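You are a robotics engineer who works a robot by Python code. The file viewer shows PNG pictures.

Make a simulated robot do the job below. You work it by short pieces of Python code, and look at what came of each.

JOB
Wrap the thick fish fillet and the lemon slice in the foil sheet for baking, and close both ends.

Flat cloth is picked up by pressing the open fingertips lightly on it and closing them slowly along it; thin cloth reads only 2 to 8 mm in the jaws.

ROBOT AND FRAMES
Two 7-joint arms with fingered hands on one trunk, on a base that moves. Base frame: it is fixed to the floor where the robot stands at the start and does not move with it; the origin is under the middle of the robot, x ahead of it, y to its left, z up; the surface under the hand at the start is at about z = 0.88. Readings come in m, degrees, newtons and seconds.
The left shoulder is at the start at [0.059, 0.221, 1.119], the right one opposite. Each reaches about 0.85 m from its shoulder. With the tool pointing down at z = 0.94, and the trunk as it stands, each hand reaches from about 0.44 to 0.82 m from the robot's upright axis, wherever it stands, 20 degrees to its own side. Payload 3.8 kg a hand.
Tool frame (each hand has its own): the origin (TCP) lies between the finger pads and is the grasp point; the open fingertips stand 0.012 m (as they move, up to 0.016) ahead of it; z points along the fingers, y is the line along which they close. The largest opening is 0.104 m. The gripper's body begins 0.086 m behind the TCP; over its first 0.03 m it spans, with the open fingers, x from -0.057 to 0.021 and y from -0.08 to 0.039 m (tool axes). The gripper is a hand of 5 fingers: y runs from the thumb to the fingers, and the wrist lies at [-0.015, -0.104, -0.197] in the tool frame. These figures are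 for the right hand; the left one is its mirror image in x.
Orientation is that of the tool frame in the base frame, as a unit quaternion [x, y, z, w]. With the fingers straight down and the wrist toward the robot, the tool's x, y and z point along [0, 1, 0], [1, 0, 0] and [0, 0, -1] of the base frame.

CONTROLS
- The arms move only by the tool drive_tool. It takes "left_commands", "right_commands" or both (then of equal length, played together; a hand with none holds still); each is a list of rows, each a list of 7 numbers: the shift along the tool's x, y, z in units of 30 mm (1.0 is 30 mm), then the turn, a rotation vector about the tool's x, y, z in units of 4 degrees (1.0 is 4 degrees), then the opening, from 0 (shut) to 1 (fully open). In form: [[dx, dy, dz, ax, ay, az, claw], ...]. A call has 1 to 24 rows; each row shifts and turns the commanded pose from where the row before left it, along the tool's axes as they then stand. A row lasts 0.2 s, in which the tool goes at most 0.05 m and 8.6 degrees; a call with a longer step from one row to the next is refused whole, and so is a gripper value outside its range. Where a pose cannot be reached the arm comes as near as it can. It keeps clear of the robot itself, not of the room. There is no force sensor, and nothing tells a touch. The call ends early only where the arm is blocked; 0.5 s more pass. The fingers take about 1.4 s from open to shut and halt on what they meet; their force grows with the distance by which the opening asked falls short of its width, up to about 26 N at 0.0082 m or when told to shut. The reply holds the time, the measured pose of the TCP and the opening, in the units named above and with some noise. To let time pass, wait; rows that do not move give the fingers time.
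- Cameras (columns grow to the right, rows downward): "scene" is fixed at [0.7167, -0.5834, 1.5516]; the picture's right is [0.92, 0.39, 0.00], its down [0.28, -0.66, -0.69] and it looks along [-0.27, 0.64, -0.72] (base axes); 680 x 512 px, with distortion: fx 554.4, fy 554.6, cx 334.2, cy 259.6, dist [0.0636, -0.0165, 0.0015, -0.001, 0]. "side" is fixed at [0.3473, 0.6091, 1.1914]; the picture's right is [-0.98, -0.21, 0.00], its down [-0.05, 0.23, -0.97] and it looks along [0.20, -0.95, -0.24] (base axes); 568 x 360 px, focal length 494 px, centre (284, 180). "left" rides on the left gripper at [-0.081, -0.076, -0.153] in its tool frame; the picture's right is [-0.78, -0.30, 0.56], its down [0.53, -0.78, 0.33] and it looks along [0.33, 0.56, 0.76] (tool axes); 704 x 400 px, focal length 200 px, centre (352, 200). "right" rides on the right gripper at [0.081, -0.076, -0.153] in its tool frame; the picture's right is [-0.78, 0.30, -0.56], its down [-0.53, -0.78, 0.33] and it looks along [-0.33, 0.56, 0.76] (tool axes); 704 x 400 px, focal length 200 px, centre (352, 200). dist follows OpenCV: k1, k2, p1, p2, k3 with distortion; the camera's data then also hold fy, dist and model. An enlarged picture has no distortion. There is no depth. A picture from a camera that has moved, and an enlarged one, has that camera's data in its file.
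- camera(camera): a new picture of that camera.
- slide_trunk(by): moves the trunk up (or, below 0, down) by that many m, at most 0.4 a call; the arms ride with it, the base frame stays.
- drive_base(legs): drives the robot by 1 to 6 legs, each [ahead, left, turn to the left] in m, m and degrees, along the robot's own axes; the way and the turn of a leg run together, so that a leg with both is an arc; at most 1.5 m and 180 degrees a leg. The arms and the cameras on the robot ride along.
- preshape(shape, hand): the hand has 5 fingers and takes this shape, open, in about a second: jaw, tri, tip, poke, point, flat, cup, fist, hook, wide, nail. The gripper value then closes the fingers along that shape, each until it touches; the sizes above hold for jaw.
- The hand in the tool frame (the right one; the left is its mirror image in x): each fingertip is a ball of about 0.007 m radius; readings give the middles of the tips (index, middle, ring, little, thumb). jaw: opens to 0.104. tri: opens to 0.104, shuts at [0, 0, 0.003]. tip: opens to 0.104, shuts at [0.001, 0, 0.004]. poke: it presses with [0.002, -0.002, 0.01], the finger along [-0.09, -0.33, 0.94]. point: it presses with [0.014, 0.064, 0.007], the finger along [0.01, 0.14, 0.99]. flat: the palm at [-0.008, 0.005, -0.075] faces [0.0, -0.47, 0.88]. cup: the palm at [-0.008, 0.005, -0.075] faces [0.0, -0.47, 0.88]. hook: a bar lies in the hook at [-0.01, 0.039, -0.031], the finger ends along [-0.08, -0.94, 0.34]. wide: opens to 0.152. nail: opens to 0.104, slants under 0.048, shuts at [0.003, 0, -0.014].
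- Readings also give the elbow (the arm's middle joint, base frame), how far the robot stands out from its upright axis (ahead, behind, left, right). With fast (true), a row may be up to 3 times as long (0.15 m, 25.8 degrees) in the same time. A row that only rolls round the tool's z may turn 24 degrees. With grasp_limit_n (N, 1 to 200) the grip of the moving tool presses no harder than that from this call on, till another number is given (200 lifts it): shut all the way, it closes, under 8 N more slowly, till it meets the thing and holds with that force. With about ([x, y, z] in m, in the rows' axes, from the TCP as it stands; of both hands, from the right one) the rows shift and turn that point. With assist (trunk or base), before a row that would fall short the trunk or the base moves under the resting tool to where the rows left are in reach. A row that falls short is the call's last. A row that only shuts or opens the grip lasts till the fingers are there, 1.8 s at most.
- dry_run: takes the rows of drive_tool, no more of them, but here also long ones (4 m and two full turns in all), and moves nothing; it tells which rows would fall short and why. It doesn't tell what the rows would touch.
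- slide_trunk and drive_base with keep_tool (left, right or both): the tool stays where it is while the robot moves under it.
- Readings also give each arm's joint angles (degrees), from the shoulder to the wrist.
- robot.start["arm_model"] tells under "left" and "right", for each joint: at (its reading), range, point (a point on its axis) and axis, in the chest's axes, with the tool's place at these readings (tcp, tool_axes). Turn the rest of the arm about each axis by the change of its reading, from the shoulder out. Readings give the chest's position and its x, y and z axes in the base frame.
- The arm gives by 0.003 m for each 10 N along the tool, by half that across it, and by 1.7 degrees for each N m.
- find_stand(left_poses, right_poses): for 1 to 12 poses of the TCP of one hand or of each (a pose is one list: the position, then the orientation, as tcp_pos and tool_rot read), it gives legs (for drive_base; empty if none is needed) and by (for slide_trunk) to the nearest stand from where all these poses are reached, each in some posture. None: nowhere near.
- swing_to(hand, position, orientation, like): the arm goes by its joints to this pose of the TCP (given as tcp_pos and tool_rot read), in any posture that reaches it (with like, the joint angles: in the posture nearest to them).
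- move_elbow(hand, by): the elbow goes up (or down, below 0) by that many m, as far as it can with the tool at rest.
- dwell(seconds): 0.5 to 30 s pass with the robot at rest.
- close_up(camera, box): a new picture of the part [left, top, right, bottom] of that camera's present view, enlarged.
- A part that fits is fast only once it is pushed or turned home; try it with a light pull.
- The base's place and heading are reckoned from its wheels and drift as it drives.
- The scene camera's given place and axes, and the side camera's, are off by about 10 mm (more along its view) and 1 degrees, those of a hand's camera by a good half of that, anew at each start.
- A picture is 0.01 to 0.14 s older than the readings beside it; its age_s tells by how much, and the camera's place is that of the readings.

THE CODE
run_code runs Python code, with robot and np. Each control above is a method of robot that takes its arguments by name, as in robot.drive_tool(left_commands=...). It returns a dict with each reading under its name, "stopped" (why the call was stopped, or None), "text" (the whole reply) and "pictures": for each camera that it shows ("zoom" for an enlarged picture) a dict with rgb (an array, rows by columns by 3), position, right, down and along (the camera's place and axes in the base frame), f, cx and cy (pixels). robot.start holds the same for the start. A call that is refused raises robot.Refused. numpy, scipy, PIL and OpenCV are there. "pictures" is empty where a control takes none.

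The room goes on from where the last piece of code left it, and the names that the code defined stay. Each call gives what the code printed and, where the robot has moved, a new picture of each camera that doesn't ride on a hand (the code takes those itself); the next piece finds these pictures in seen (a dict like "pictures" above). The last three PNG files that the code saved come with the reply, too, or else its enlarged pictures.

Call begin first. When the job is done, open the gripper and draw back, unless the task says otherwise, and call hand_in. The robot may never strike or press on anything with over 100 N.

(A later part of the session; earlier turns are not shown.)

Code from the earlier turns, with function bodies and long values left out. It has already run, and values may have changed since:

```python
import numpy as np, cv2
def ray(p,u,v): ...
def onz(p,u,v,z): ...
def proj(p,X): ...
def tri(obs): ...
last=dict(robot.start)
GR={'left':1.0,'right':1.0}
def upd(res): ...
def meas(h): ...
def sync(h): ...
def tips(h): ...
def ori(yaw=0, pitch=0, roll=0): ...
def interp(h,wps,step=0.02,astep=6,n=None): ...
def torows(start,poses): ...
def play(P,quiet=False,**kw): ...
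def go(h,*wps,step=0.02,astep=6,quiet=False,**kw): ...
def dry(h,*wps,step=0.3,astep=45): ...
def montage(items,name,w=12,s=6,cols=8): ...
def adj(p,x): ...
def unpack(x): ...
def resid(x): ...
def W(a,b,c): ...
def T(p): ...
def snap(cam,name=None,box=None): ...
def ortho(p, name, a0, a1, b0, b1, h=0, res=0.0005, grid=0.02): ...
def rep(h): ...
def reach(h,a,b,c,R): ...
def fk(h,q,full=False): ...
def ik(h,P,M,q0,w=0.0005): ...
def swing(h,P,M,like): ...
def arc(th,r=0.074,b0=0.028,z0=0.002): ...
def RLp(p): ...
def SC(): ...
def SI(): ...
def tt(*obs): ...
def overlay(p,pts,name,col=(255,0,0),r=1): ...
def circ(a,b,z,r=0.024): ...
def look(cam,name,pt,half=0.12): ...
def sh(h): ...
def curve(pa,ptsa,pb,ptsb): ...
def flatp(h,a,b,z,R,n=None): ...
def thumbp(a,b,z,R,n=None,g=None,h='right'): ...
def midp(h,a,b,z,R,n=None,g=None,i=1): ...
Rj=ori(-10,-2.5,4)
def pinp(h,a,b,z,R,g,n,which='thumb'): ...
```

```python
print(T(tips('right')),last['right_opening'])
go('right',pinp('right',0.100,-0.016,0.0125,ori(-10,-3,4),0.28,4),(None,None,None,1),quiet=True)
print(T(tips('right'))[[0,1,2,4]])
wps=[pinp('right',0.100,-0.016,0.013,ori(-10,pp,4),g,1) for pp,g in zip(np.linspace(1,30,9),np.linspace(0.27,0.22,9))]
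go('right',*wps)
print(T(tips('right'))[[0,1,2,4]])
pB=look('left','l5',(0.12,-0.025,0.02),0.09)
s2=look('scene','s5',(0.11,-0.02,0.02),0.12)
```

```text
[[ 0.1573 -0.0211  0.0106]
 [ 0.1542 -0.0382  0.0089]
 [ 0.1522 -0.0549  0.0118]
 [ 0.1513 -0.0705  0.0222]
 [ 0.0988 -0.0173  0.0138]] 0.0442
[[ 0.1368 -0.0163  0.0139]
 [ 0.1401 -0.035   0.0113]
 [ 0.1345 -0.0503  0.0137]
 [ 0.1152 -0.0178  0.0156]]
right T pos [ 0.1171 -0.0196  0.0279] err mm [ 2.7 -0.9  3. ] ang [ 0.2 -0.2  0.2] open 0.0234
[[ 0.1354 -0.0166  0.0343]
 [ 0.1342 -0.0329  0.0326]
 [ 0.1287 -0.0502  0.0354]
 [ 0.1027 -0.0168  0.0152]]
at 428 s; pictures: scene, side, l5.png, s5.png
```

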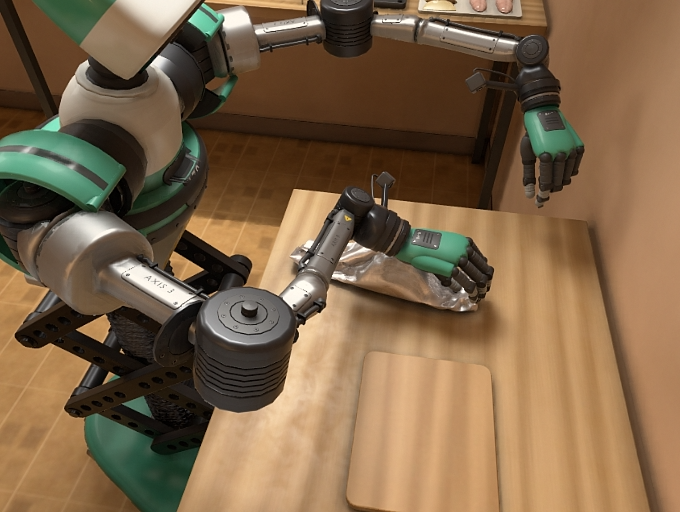

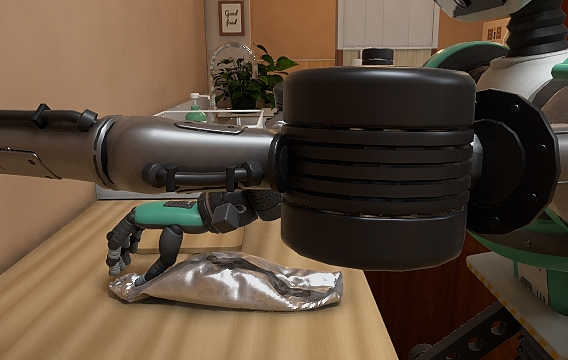

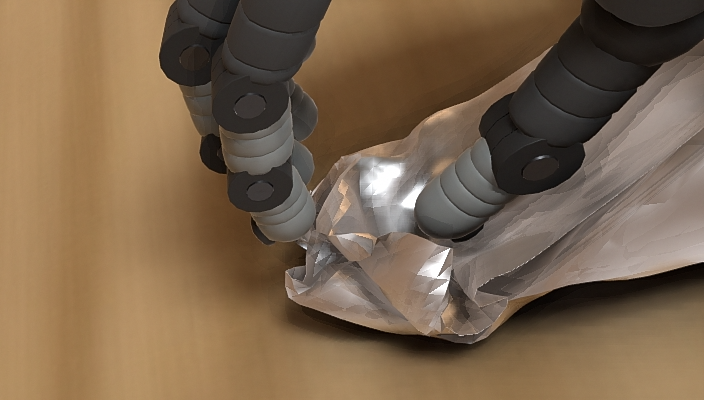

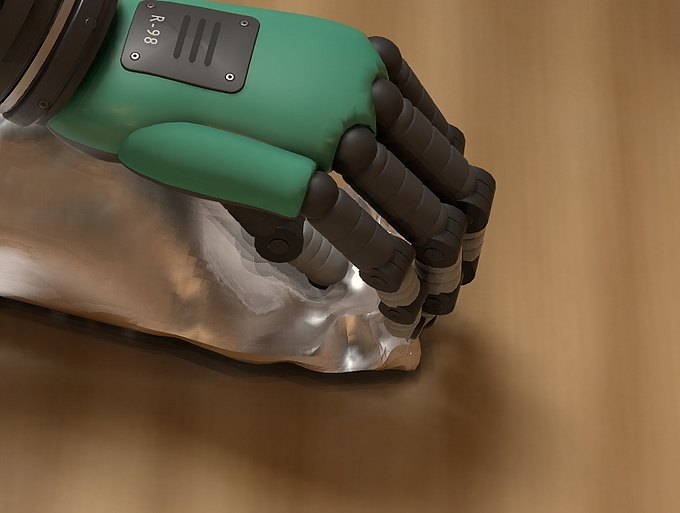

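```python
go('right',pinp('right',0.099,-0.016,0.013,ori(-10,30,4),0.42,3),(None,None,None,1),quiet=True)
go('right',*[pinp('right',0.099,-0.016,0.0125,ori(-10,pp,4),0.42,1) for pp in np.linspace(25,-4,7)],(None,None,None,1))
print(T(tips('right'))[[0,1,2,4]])
pB=look('left','l4',(0.12,-0.025,0.02),0.09)
wps=[pinp('right',0.098,-0.016,0.0125,ori(-10,pp,4),g,1) for pp,g in [(-4,.37),(-4,.32),(-4,.27),(-3,.22),(2,.19),(8,.16),(14,.13),(20,.10),(26,.07),(32,.05)]]
go('right',*wps,(None,None,None,1),grasp_limit_n=12)
print(T(tips('right'))[[0,1,2,4]])
pB=look('left','l5',(0.12,-0.025,0.02),0.09)
s2=look('scene','s5',(0.11,-0.02,0.02),0.12)
```

```text
right T pos [ 0.1288 -0.0208  0.017 ] err mm [1.1 0.5 3.5] ang [-0.  -0.   0.1] open 0.0426
[[ 0.1578 -0.0191  0.0111]
 [ 0.1545 -0.0359  0.0102]
 [ 0.1522 -0.0539  0.0133]
 [ 0.0993 -0.0152  0.0159]]
right T pos [ 0.1053 -0.0177  0.0212] err mm [ 0.8 -0.4  1. ] ang [-0.1 -0.2  0.3] open 0.0071
[[ 0.1141 -0.0141  0.0229]
 [ 0.1126 -0.0298  0.0223]
 [ 0.1067 -0.0457  0.0215]
 [ 0.1019 -0.0157  0.0181]]
at 435 s; pictures: scene, side, l4.png, l5.png, s5.png
```

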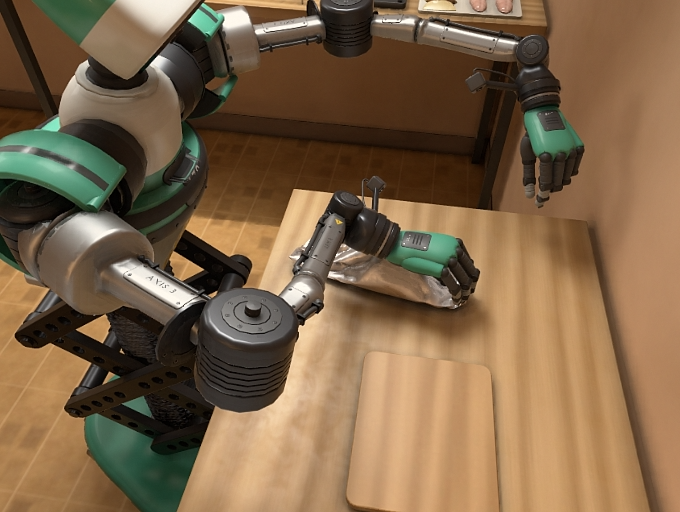

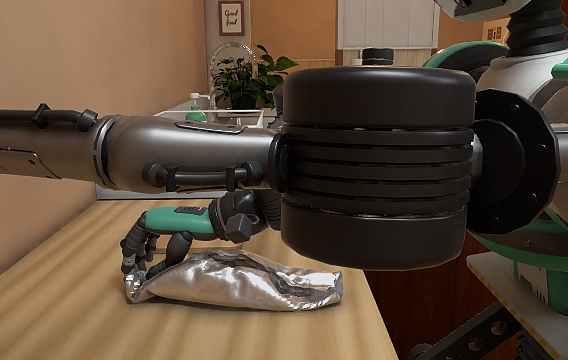

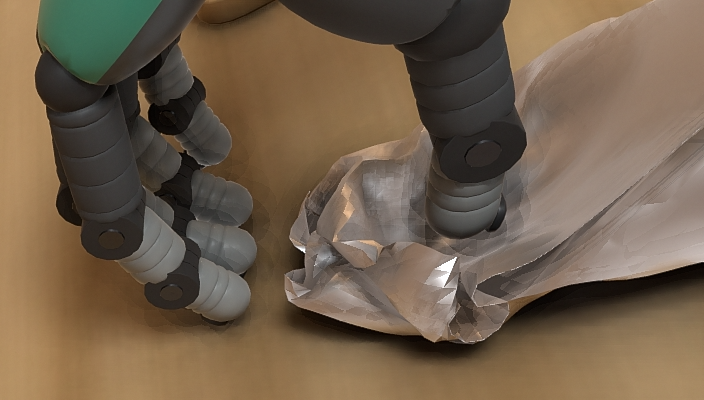

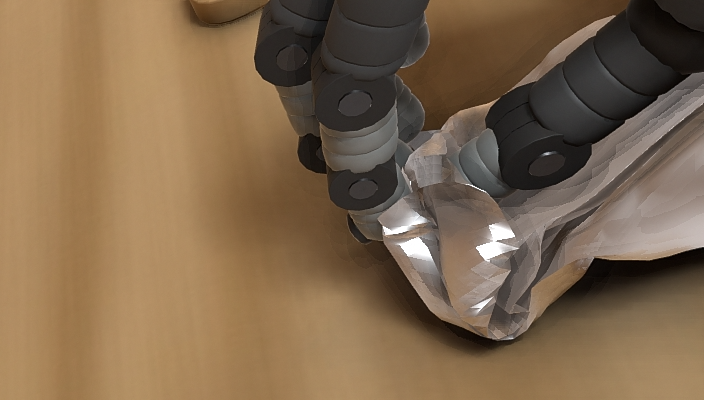

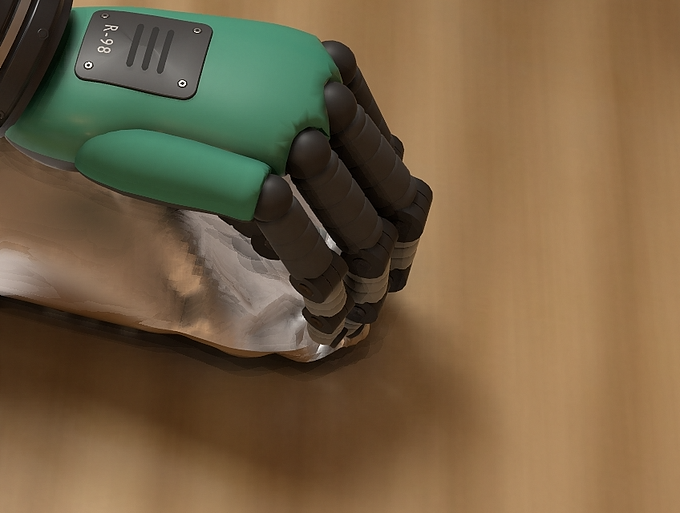

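```python
go('right',pinp('right',0.098,-0.016,0.015,ori(-10,24,4),0.3,3),pinp('right',0.098,-0.016,0.018,ori(-10,8,4),0.42,4),pinp('right',0.092,-0.016,0.07,ori(-10,0,4),0.42,7),quiet=True)
go('right',(W(0.16,-0.10,0.12),ori(0,0,0)),step=0.02)
pB=look('left','l5',(0.08,-0.025,0.02),0.12)
s2=look('scene','s5',(0.08,-0.02,0.02),0.13)
d=look('side','d5',(0.0,0.0,0.03),0.19)
```

```text
right T pos [ 0.162  -0.1001  0.121 ] err mm [ 2.  -0.1  1. ] ang [-0.1 -0.2 -0.1] open 0.0419
at 439 s; pictures: scene, side, l5.png, s5.png, d5.png
```

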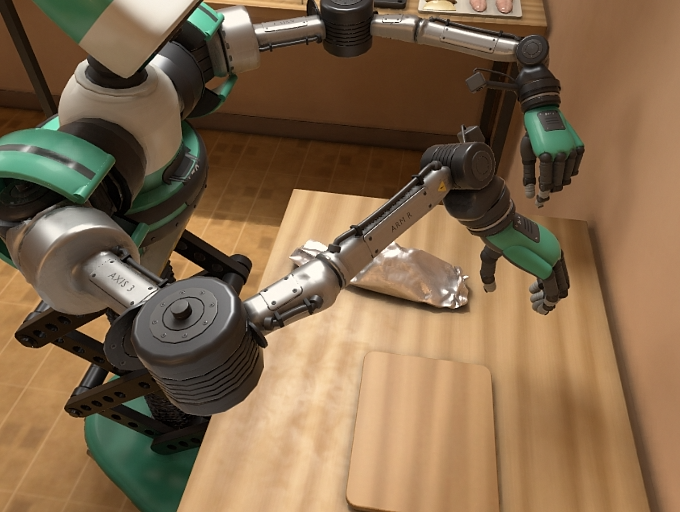

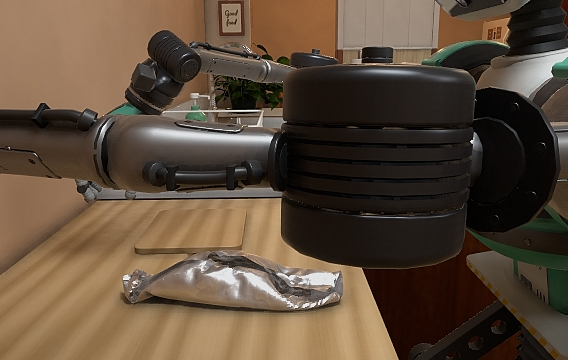

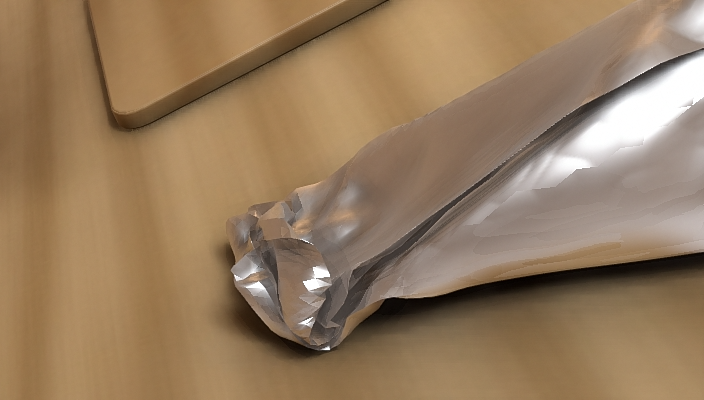

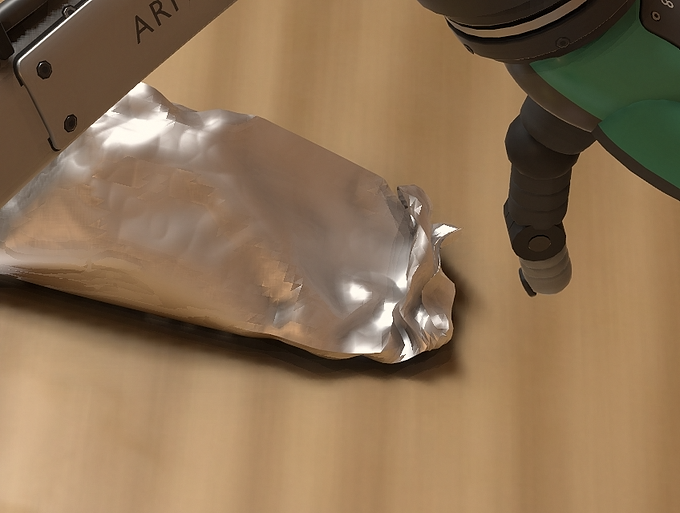

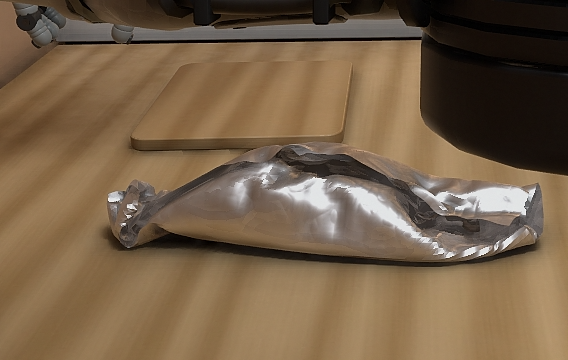

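```python
go('right',(W(0.14,-0.16,0.13),ori(10,0,0)),step=0.02,quiet=True)
Rl=ori(-97,1,0)
go('left',(W(0.15,0.17,0.16),ori(-80,5,0)),(W(-0.06,0.10,0.15),ori(-92,0,0),0.27),(W(-0.104,0.009,0.08),Rl),step=0.025)
pB=look('left','l4',(-0.12,0.01,0.02),0.11)
go('left',(W(-0.104,0.009,0.035),),step=0.008,quiet=True)
for zc in (0.026,0.021,0.017):
    go('left',(W(-0.104,0.009,zc),),(None,None,None,1),step=0.004,quiet=True);print(zc,T(meas('left')[0]),T(tips('left'))[[0,4],2])
pB=look('left','l5',(-0.12,0.01,0.02),0.11)
s2=look('scene','s5',(-0.02,0.0,0.02),0.2)
```

```text
left T pos [-0.1031  0.0103  0.076 ] err mm [ 0.9  1.3 -4. ] ang [-0.   0.1 -0. ] open 0.0297
0.026 [-0.1024  0.0103  0.025 ] [0.0217 0.0216]
0.021 [-0.1014  0.0102  0.0185] [0.0152 0.0151]
0.017 [-0.1034  0.0097  0.0146] [0.0113 0.0112]
at 450 s; pictures: scene, side, l4.png, l5.png, s5.png
```

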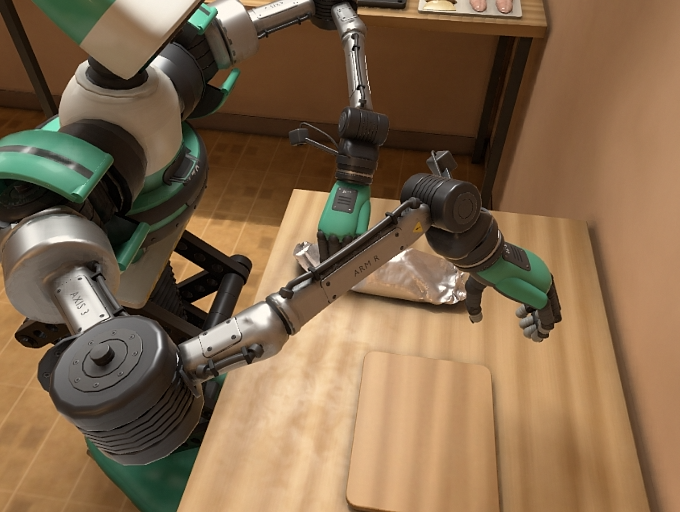

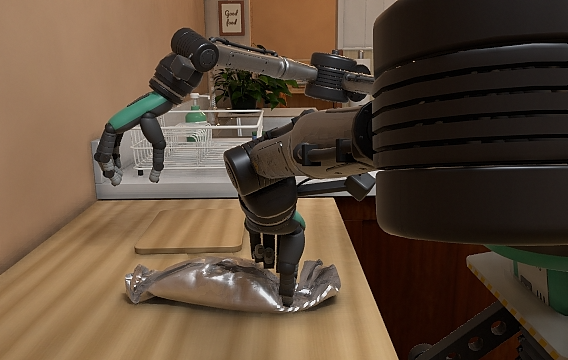

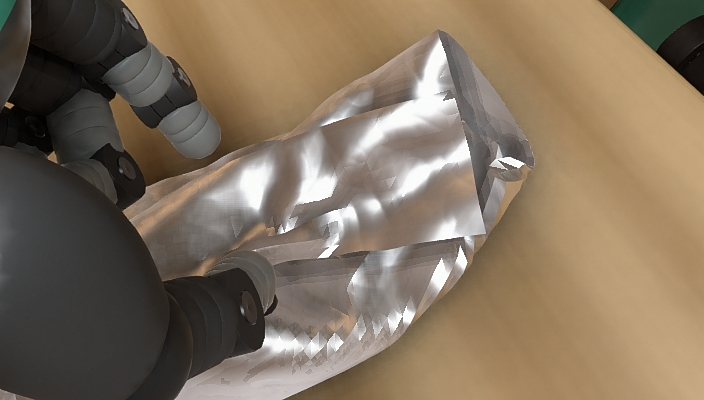

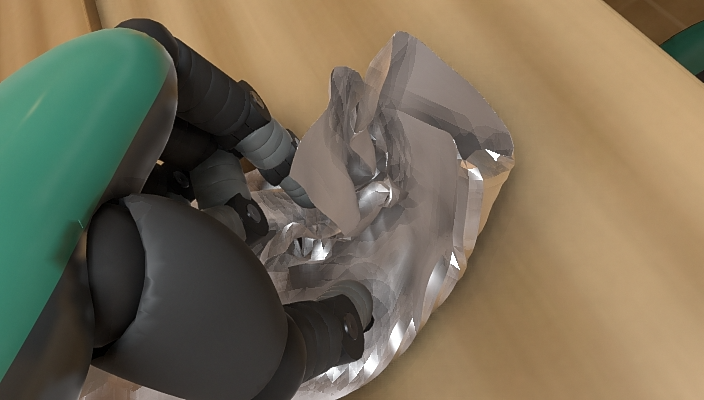

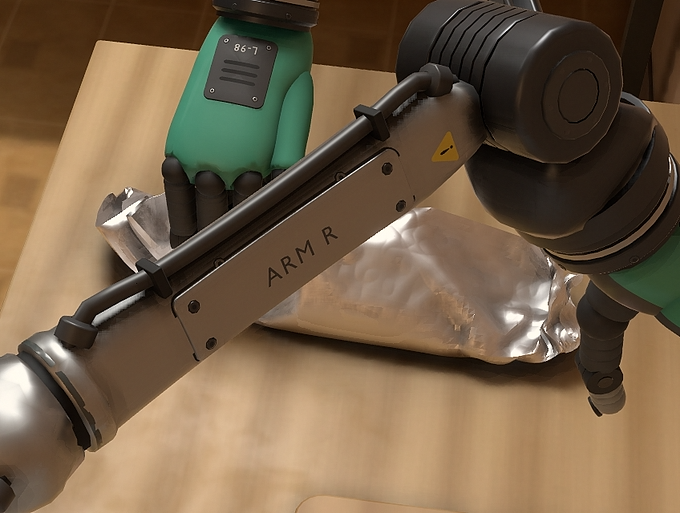

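```python
Rj=ori(-10,-25,3)
go('right',(W(0.11,-0.06,0.12),Rj,0.9),(None,None,None,2),step=0.02,quiet=True)
go('right',midp('right',0.150,-0.032,0.06,Rj),midp('right',0.147,-0.032,0.024,Rj),step=0.01)
print(T(tips('right')))
d=look('side','d3',(0.09,-0.02,0.02),0.09)
go('right',midp('right',0.118,-0.028,0.028,Rj),midp('right',0.098,-0.025,0.034,Rj),step=0.004)
d2=look('side','d4',(0.09,-0.02,0.02),0.09)
qA=look('right','r5',(0.095,-0.025,0.025),0.08)
```

```text
right T pos [ 0.102  -0.0149  0.053 ] err mm [-0.8 -1.8  2.7] ang [0.1 0.1 0.2] open 0.0961
[[ 0.1498 -0.0165  0.026 ]
 [ 0.1463 -0.0336  0.0266]
 [ 0.1452 -0.0509  0.0293]
 [ 0.1474 -0.0675  0.0438]
 [ 0.0517 -0.0058  0.074 ]]
right T pos [ 0.0546 -0.0066  0.0605] err mm [ 0.9 -0.5  0.2] ang [ 0.1 -0.   0.1] open 0.0961
at 459 s; pictures: scene, side, d3.png, d4.png, r5.png
```

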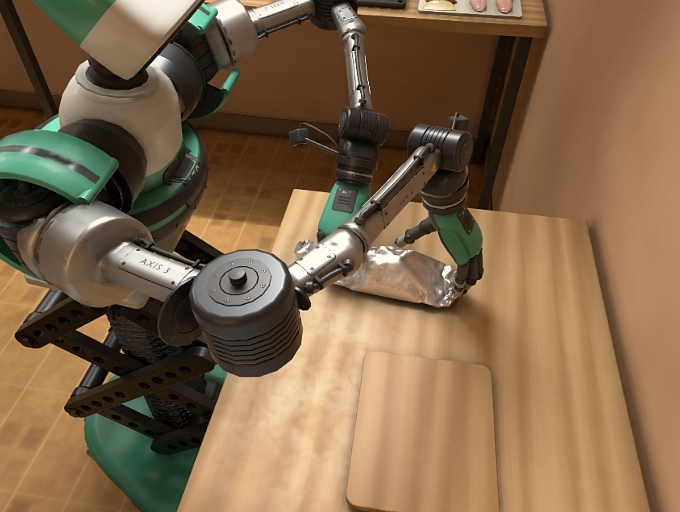

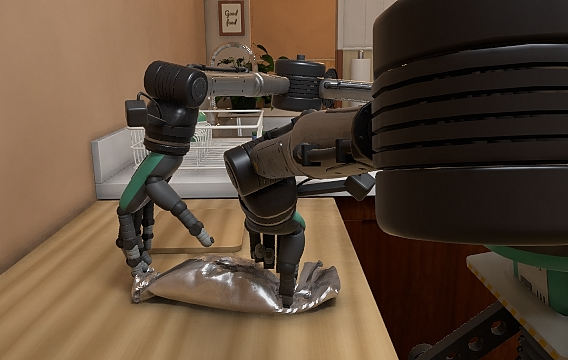

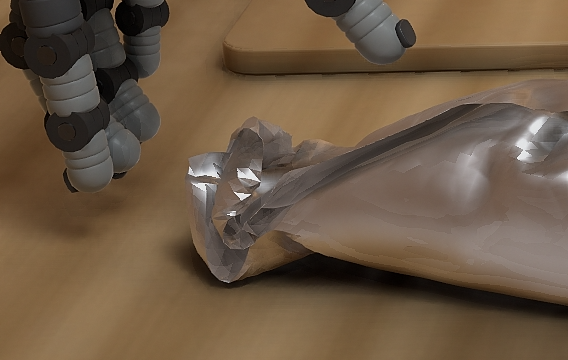

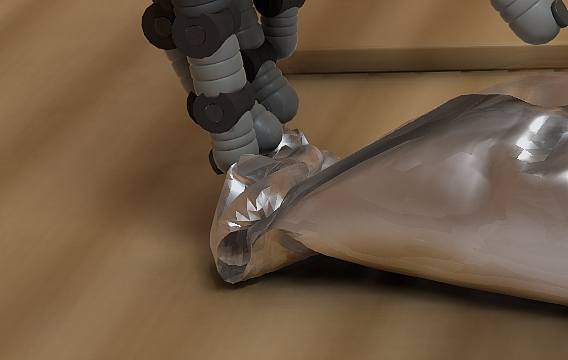

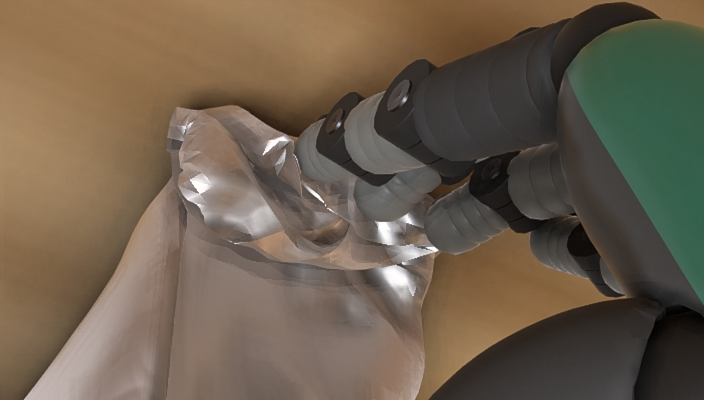

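```python
go('right',midp('right',0.086,-0.023,0.033,Rj),midp('right',0.082,-0.023,0.022,Rj),(None,None,None,1),step=0.003)
print(T(tips('right')))
d=look('side','d3',(0.09,-0.02,0.02),0.09)
go('right',midp('right',0.086,-0.023,0.05,Rj),midp('right',0.125,-0.005,0.05,Rj),midp('right',0.125,-0.005,0.028,Rj),step=0.008,quiet=True)
d2=look('side','d4',(0.09,-0.02,0.02),0.09)
qA=look('right','r5',(0.095,-0.025,0.025),0.08)
```

```text
right T pos [ 0.0389 -0.0064  0.0509] err mm [ 1.1 -2.3  2.6] ang [-0.   0.   0.3] open 0.0951
[[ 0.0868 -0.0079  0.0239]
 [ 0.0836 -0.0244  0.025 ]
 [ 0.0821 -0.0416  0.0275]
 [ 0.0844 -0.0589  0.0419]
 [-0.0115  0.0026  0.0718]]
at 464 s; pictures: scene, side, d3.png, d4.png, r5.png
```

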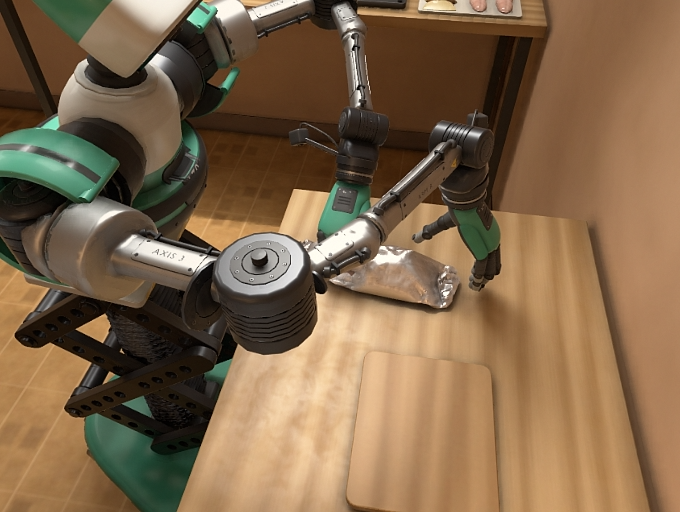

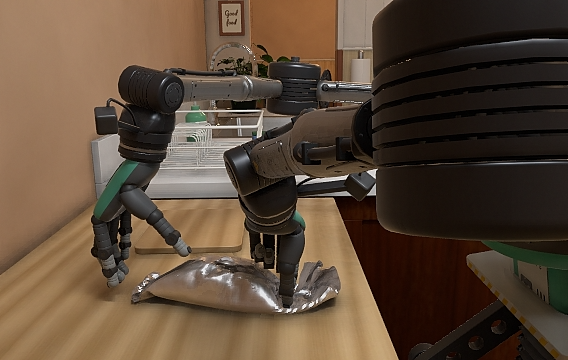

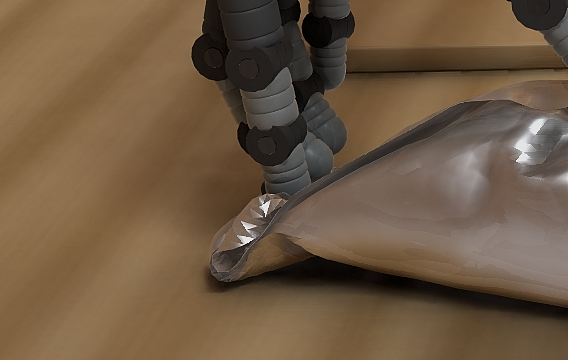

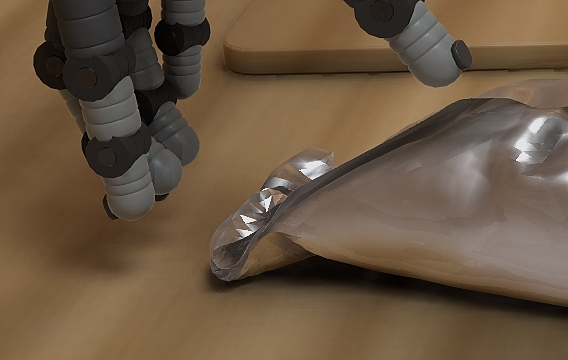

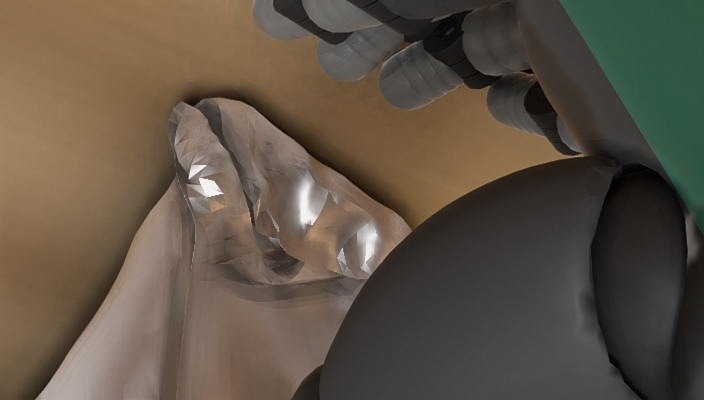

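```python
print('left corner',tt((qA,178,108),(d2,218,272)))
for uv in [(240,102),(320,165),(408,225)]: print(T(onz(qA,*uv,.879+.012)))
for uv in [(195,240),(280,280),(365,275)]: print(T(onz(qA,*uv,.879+.028)))
go('right',midp('right',0.125,-0.005,0.05,Rj),midp('right',0.094,-0.006,0.05,Rj),step=0.008,quiet=True)
go('right',midp('right',0.094,-0.006,0.016,Rj),(None,None,None,1),step=0.004)
print(T(tips('right'))[:3])
d=look('side','d3',(0.09,-0.02,0.02),0.09)
go('right',midp('right',0.094,-0.006,0.045,Rj),midp('right',0.088,-0.04,0.045,Rj),step=0.008,quiet=True)
go('right',midp('right',0.088,-0.04,0.017,Rj),(None,None,None,1),step=0.004)
print(T(tips('right'))[:3])
go('right',midp('right',0.088,-0.04,0.06,Rj),(W(0.12,-0.10,0.12),ori(0,-10,0)),step=0.012,quiet=True)
d2=look('side','d4',(0.05,-0.02,0.02),0.12)
qA=look('right','r5',(0.07,-0.025,0.025),0.11)
```

```text
left corner (array([0.1018, 0.0168, 0.0085]), [0.0001, 0.0001])
[0.1078 0.0043 0.012 ]
[ 0.1007 -0.0202  0.012 ]
[ 0.0944 -0.048   0.012 ]
[0.0763 0.0095 0.028 ]
[ 0.0739 -0.0122  0.028 ]
[ 0.0807 -0.0317  0.028 ]
right T pos [0.0502 0.0101 0.0438] err mm [ 0.8 -2.2  1.9] ang [ 0.1 -0.   0.2] open 0.0958
[[ 0.0938  0.0089  0.0187]
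 [ 0.095  -0.0079  0.0167]
 [ 0.0934 -0.0251  0.0203]]
right T pos [ 0.0441 -0.0235  0.047 ] err mm [ 0.8 -1.7  3. ] ang [ 0.1 -0.   0.2] open 0.0938
[[ 0.0915 -0.0253  0.021 ]
 [ 0.0875 -0.0415  0.0199]
 [ 0.0873 -0.0587  0.0235]]
at 476 s; pictures: scene, side, d3.png, d4.png, r5.png
```

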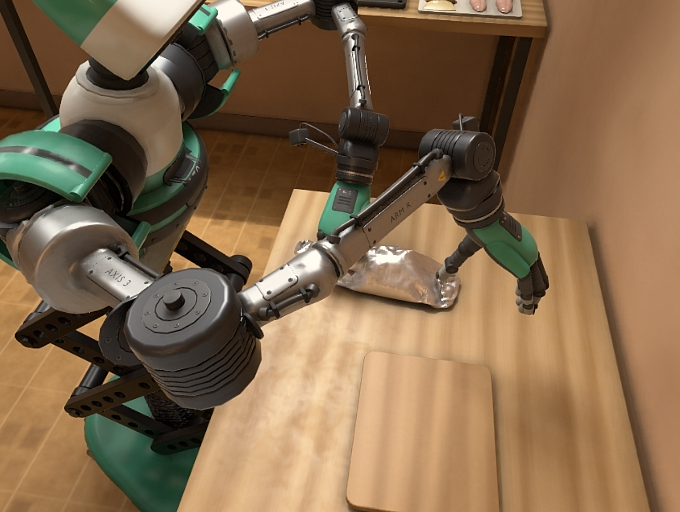

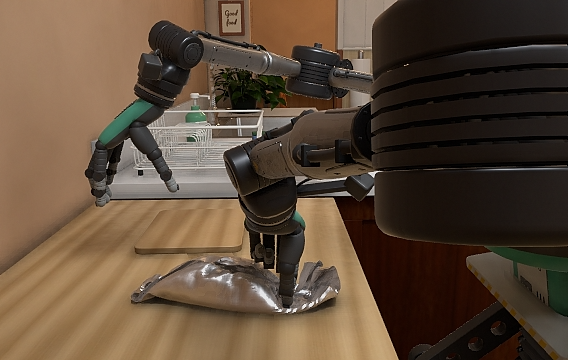

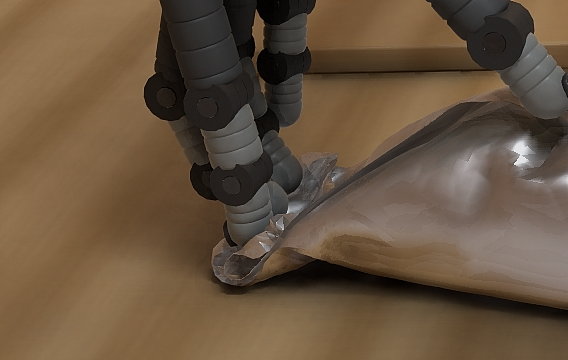

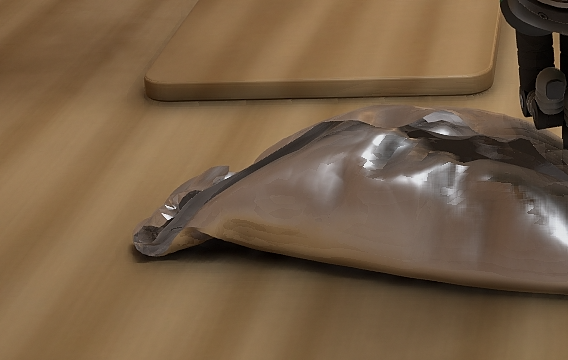

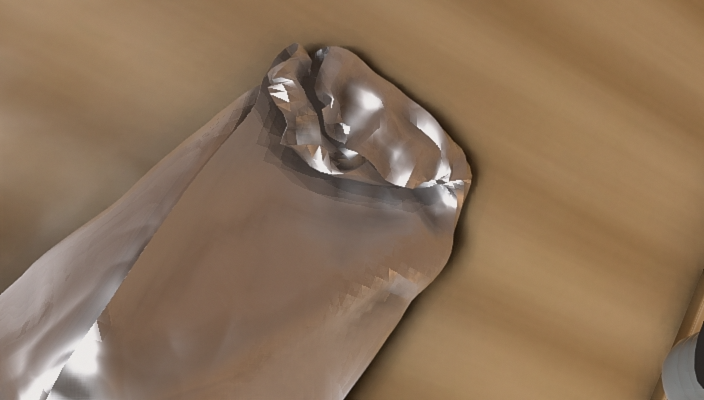

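```python
go('right',(W(0.05,-0.22,0.14),ori(60,5,0)),step=0.025,quiet=True)
upd(robot.preshape(shape='flat',hand='right'));GR['right']=1.0
Rf=ori(88,18,0)
go('right',flatp('right',-0.10,-0.15,0.10,Rf),flatp('right',-0.175,-0.11,0.04,Rf),step=0.025)
print(last['right_joint angles'],T(tips('right')))
qA=look('right','r5',(-0.13,0.0,0.025),0.10)
pB=look('left','l5',(-0.13,0.01,0.025),0.09)
d=look('side','d5',(-0.13,0.01,0.025),0.08)
```

```text
right T pos [-0.1867 -0.2043 -0.0063] err mm [ 1.6 -1.5  1.1] ang [-0.1 -0.2  0.1] open 0.0
[81.8, 109.0, -93.3, 136.7, 138.2, -53.7, -88.1] [[-0.1969 -0.12    0.0462]
 [-0.1723 -0.1095  0.0457]
 [-0.152  -0.1208  0.0466]
 [-0.1301 -0.146   0.0489]
 [-0.2259 -0.1633  0.0555]]
at 483 s; pictures: scene, side, r5.png, l5.png, d5.png
```

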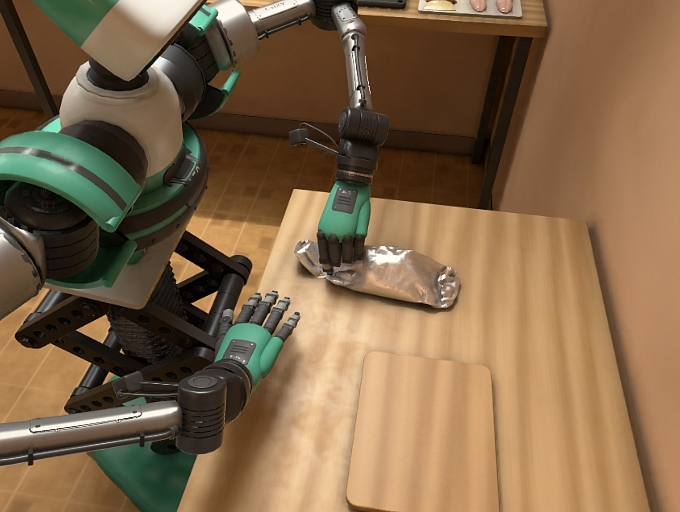

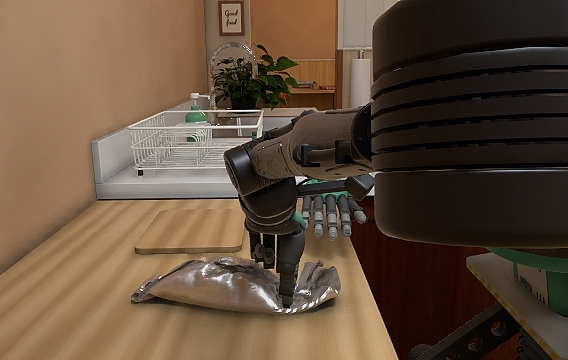

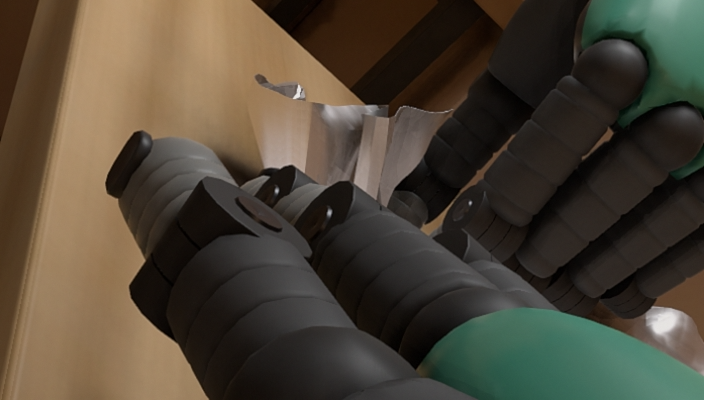

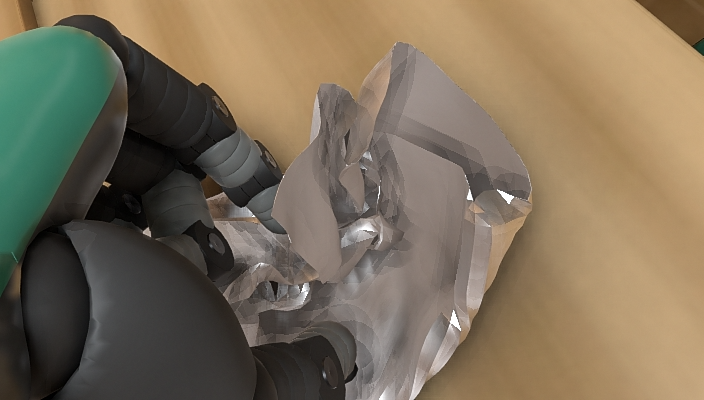

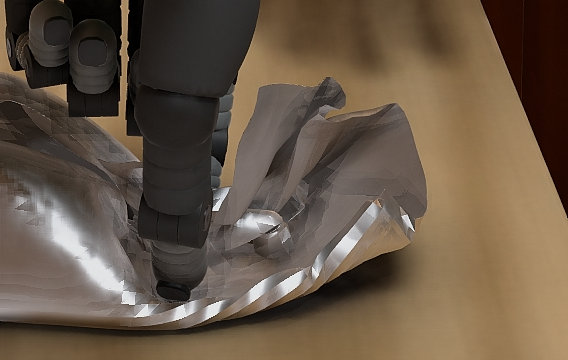

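```python
print('tipL',tt((pB,532,203),(d,416,232)),'tipR',tt((pB,398,41),(d,397,103)),'top',tt((pB,322,84),(d,332,78)),tt((pB,274,205),(d,260,88)))
Rf=ori(88,17,0)
dry('right',flatp('right',-0.215,-0.05,0.02,Rf),flatp('right',-0.222,0.07,0.012,Rf),flatp('right',-0.185,0.07,0.04,Rf),step=0.03)
print(last['stands out'],T(last['chest position']))
```

```text
tipL (array([-0.1643,  0.036 ,  0.0226]), [0.0007, 0.0007]) tipR (array([-0.1638, -0.0089,  0.0407]), [0.0007, 0.0007]) top (array([-0.1445, -0.0066,  0.0497]), [0.0005, 0.0005]) (array([-0.1227,  0.0162,  0.0564]), [0.0007, 0.0007])
right hand would fall short: row 3, 4, 5, 6, 7, 8 (row 3: joint 4 at its end (1 is at the shoulder); short by 0.026 m and 0.0 degrees; the last pose is in reach with the trunk moved by 0.05 m; with assist the robot looks for a place from which the rows are in reach)
right fingertips at the last pose, as now bent (base frame): [[0.355, 0.045, 0.926], [0.375, 0.06, 0.926], [0.398, 0.055, 0.927], [0.425, 0.035, 0.93], [0.336, -0.003, 0.937]]
[0.438, 0.389, 0.469, 0.572] [-0.4398  0.0145  0.245 ]
at 483 s; pictures: scene, side
```

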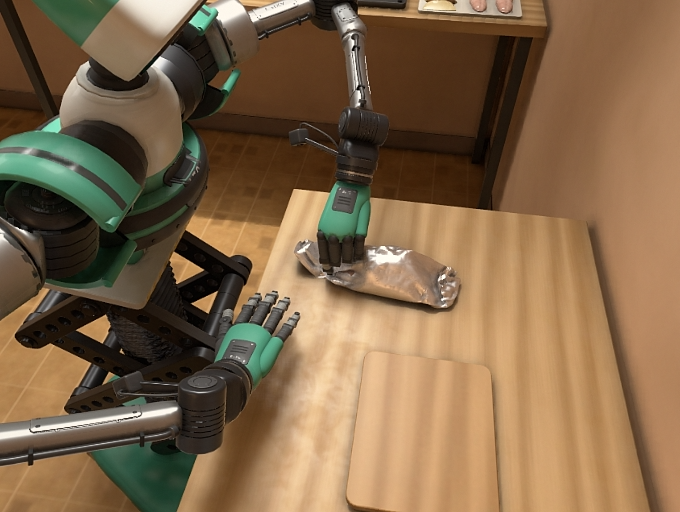

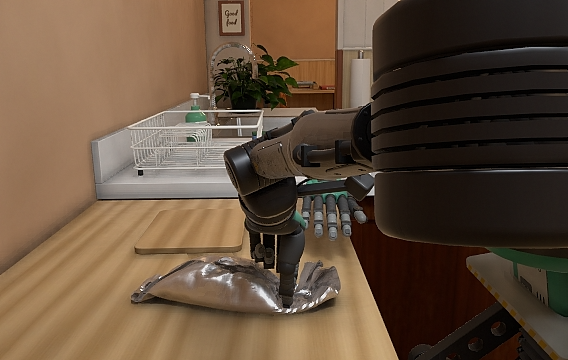

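```python
go('left',(W(-0.102,0.009,0.04),),(W(-0.098,0.009,0.11),),(W(0.0,0.08,0.14),ori(-92,0,0)),step=0.012)
go('right',flatp('right',-0.10,-0.14,0.12,Rf),step=0.025)
res=upd(robot.drive_base(legs=[[-0.12,0,0]]))
print(res['stopped'],last['robot x, y, heading']);sync('left');sync('right');rep('left');rep('right')
print(last['left_joint angles'],last['right_joint angles'])
l1=snap('left');r1=snap('right')
land=[(-0.2139,0.2007,0),(0.3348,0.1996,0),(0.1018,0.0168,0.0085)]
overlay(l1,land,'l5',r=2)
d=look('side','d5',(-0.10,0.01,0.025),0.11)
s2=look('scene','s5',(-0.03,0.0,0.02),0.18)
```

```text
left T pos [0.002  0.0806 0.1388] err mm [ 2.   0.6 -1.2] ang [ 0.3  0.2 -0.1] open 0.0261
right T pos [-0.1104 -0.2365  0.077 ] err mm [ 3.  -2.9  2.8] ang [-0.3 -0.   0.1] open 0.0
None [-0.0017, -0.0839, 13.7]
left T pos [-0.1236  0.082   0.139 ] err mm [0. 0. 0.] ang [0. 0. 0.] open 0.0261
right T pos [-0.2324 -0.2358  0.0774] err mm [0. 0. 0.] ang [0. 0. 0.] open 0.0
[117.5, 47.3, -97.0, 101.9, 127.3, -65.3, -42.8] [88.6, 98.5, -81.4, 122.0, 141.9, -67.5, -76.5]
at 491 s; pictures: scene, side, l5.png, d5.png, s5.png
```

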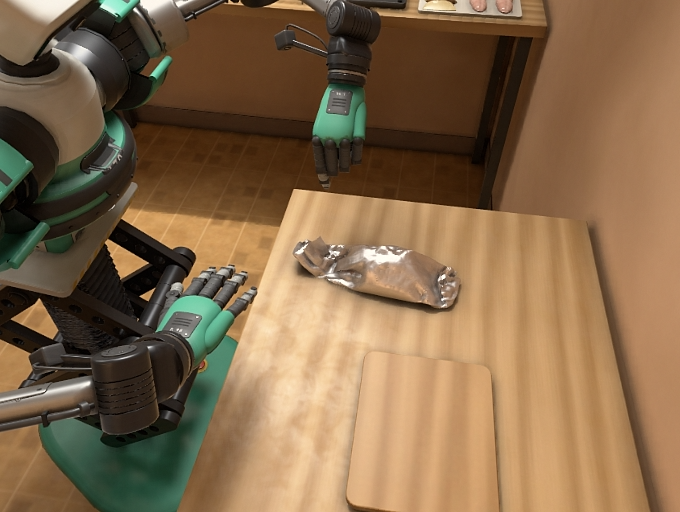

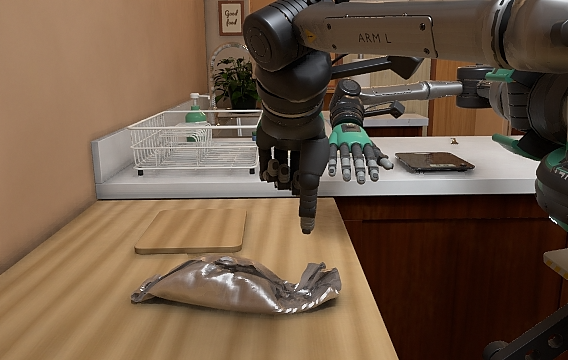

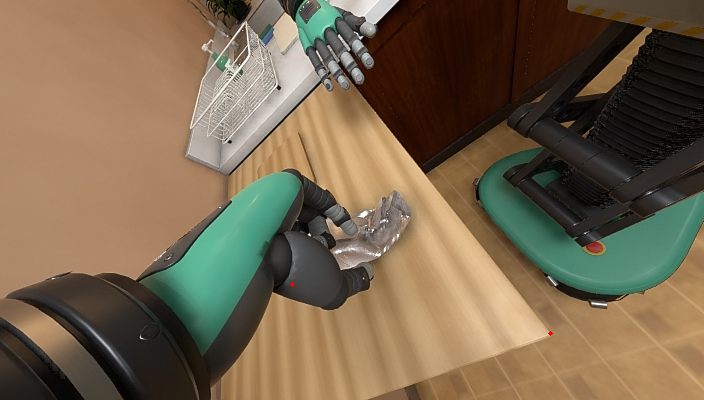

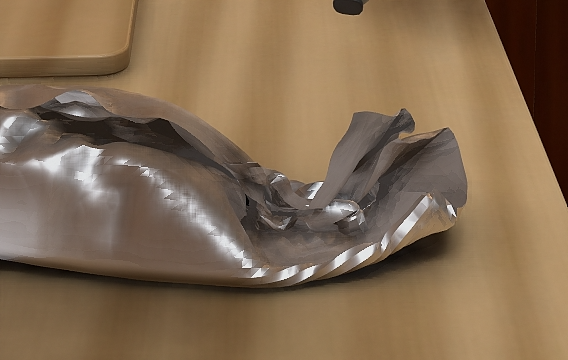

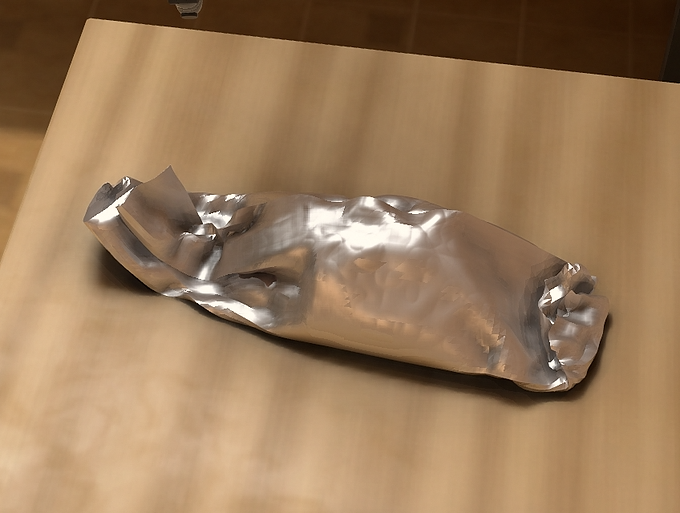

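```python
Rl=ori(-97,1,0)
go('left',(W(-0.100,0.009,0.09),Rl),(W(-0.100,0.009,0.035),),(W(-0.101,0.009,0.0175),None,None,4),step=0.012)
LIT=np.array([-0.0551,0.076,-0.0356])
def litp(a,b,z,R,n=None):
    w=(W(a,b,z)-R.apply(LIT),R,None)
    return w if n is None else w+(n,)
Rf=ori(95,17,0)
go('right',litp(-0.195,-0.06,0.07,Rf),litp(-0.195,0.038,0.035,Rf),litp(-0.19,0.04,0.016,Rf),step=0.015)
print(T(tips('right')),last['right_joint angles'])
go('right',litp(-0.160,0.04,0.016,Rf),litp(-0.152,0.04,0.025,Rf),litp(-0.144,0.04,0.037,Rf),step=0.004)
print(T(tips('right'))[3])
d=look('side','d5',(-0.12,0.01,0.025),0.09)
pB=look('left','l5',(-0.13,0.01,0.025),0.09)
```

```text
left T pos [-0.0967  0.0091  0.0168] err mm [ 4.3  0.1 -0.7] ang [-0.1  0.1  0.2] open 0.0261
right T pos [-0.2388 -0.0271 -0.0407] err mm [ 0.7 -0.2 -0.4] ang [ 0.1  0.2 -0.1] open 0.0
[[-0.2585  0.0561  0.0108]
 [-0.2354  0.0695  0.01  ]
 [-0.2139  0.0607  0.0108]
 [-0.1888  0.0379  0.012 ]
 [-0.2822  0.0098  0.0209]] [78.8, 64.5, -91.7, 125.5, 114.1, -37.6, -56.5]
right T pos [-0.1943 -0.0264 -0.0215] err mm [-0.8  0.5 -2.2] ang [ 0.1  0.2 -0.1] open 0.0
[-0.1433  0.0395  0.0323]
at 503 s; pictures: scene, side, d5.png, l5.png
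```

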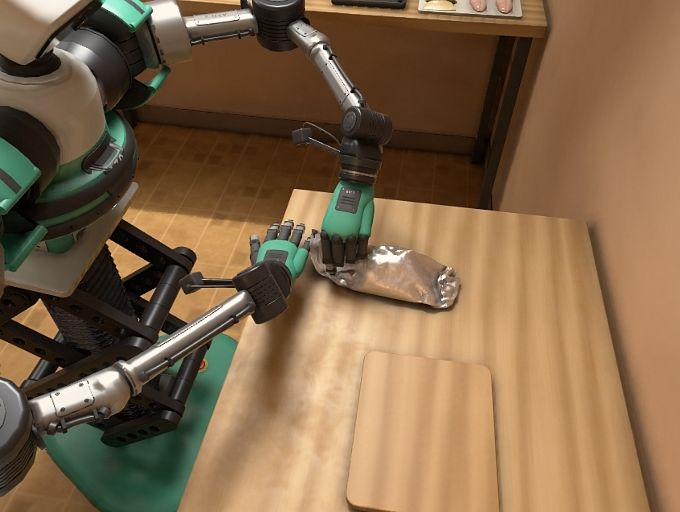

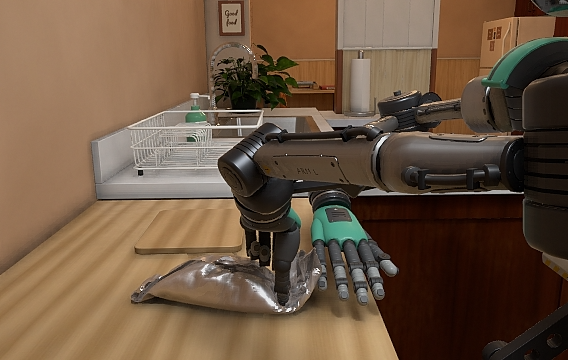

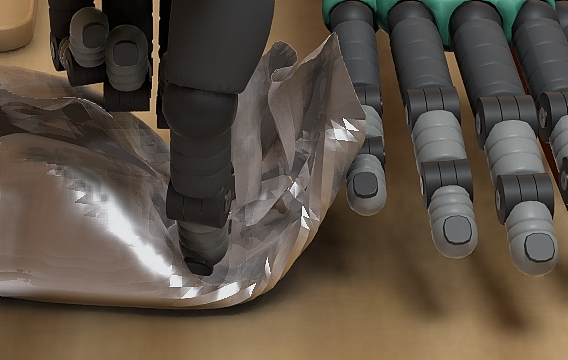

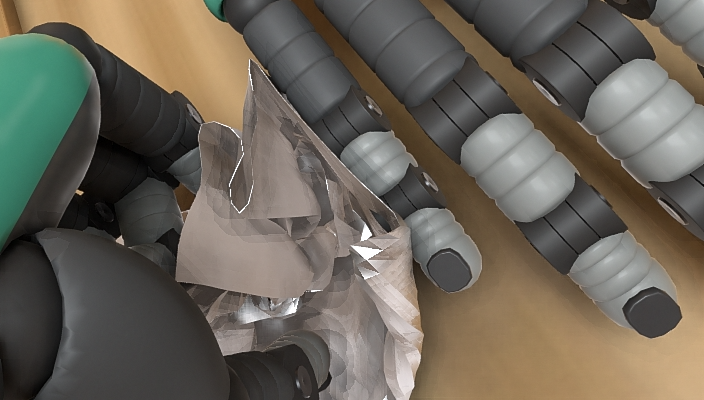

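```python
go('right',litp(-0.131,0.042,0.041,Rf),step=0.003)
go('left',(W(-0.099,0.009,0.04),),(W(-0.092,0.009,0.075),),(W(-0.07,0.009,0.11),),step=0.008)
Rl=ori(-50,0,0)
go('left',(W(0.0,0.01,0.12),ori(-75,0,0),0.12),(W(0.090,-0.015,0.08),Rl),step=0.02)
go('left',(W(0.090,-0.015,0.035),),(W(0.090,-0.015,0.024),None,None,3),(None,None,None,1),step=0.01)
print(T(tips('left'))[[0,4]],last['left_joint angles'])
s2=look('scene','s5',(-0.03,0.0,0.02),0.18)
d=look('side','d5',(-0.08,0.01,0.025),0.13)
```

```text
right T pos [-0.1808 -0.0232 -0.0154] err mm [-0.4  1.6 -0.1] ang [ 0.1  0.2 -0.1] open 0.0
left T pos [-0.0669  0.0097  0.1087] err mm [ 3.1  0.7 -1.3] ang [-0.1  0.1  0.2] open 0.0261
left T pos [ 0.0932 -0.0151  0.0772] err mm [ 3.2 -0.1 -2.8] ang [ 0.  -0.1  0.2] open 0.0118
left T pos [ 0.0928 -0.0148  0.0223] err mm [ 2.8  0.2 -1.7] ang [ 0.1 -0.1  0.2] open 0.0119
[[ 0.101  -0.0248  0.0186]
 [ 0.0839 -0.0042  0.0194]] [105.5, 9.6, -106.3, 51.6, 112.6, -45.4, -14.5]
at 514 s; pictures: scene, side, s5.png, d5.png
```

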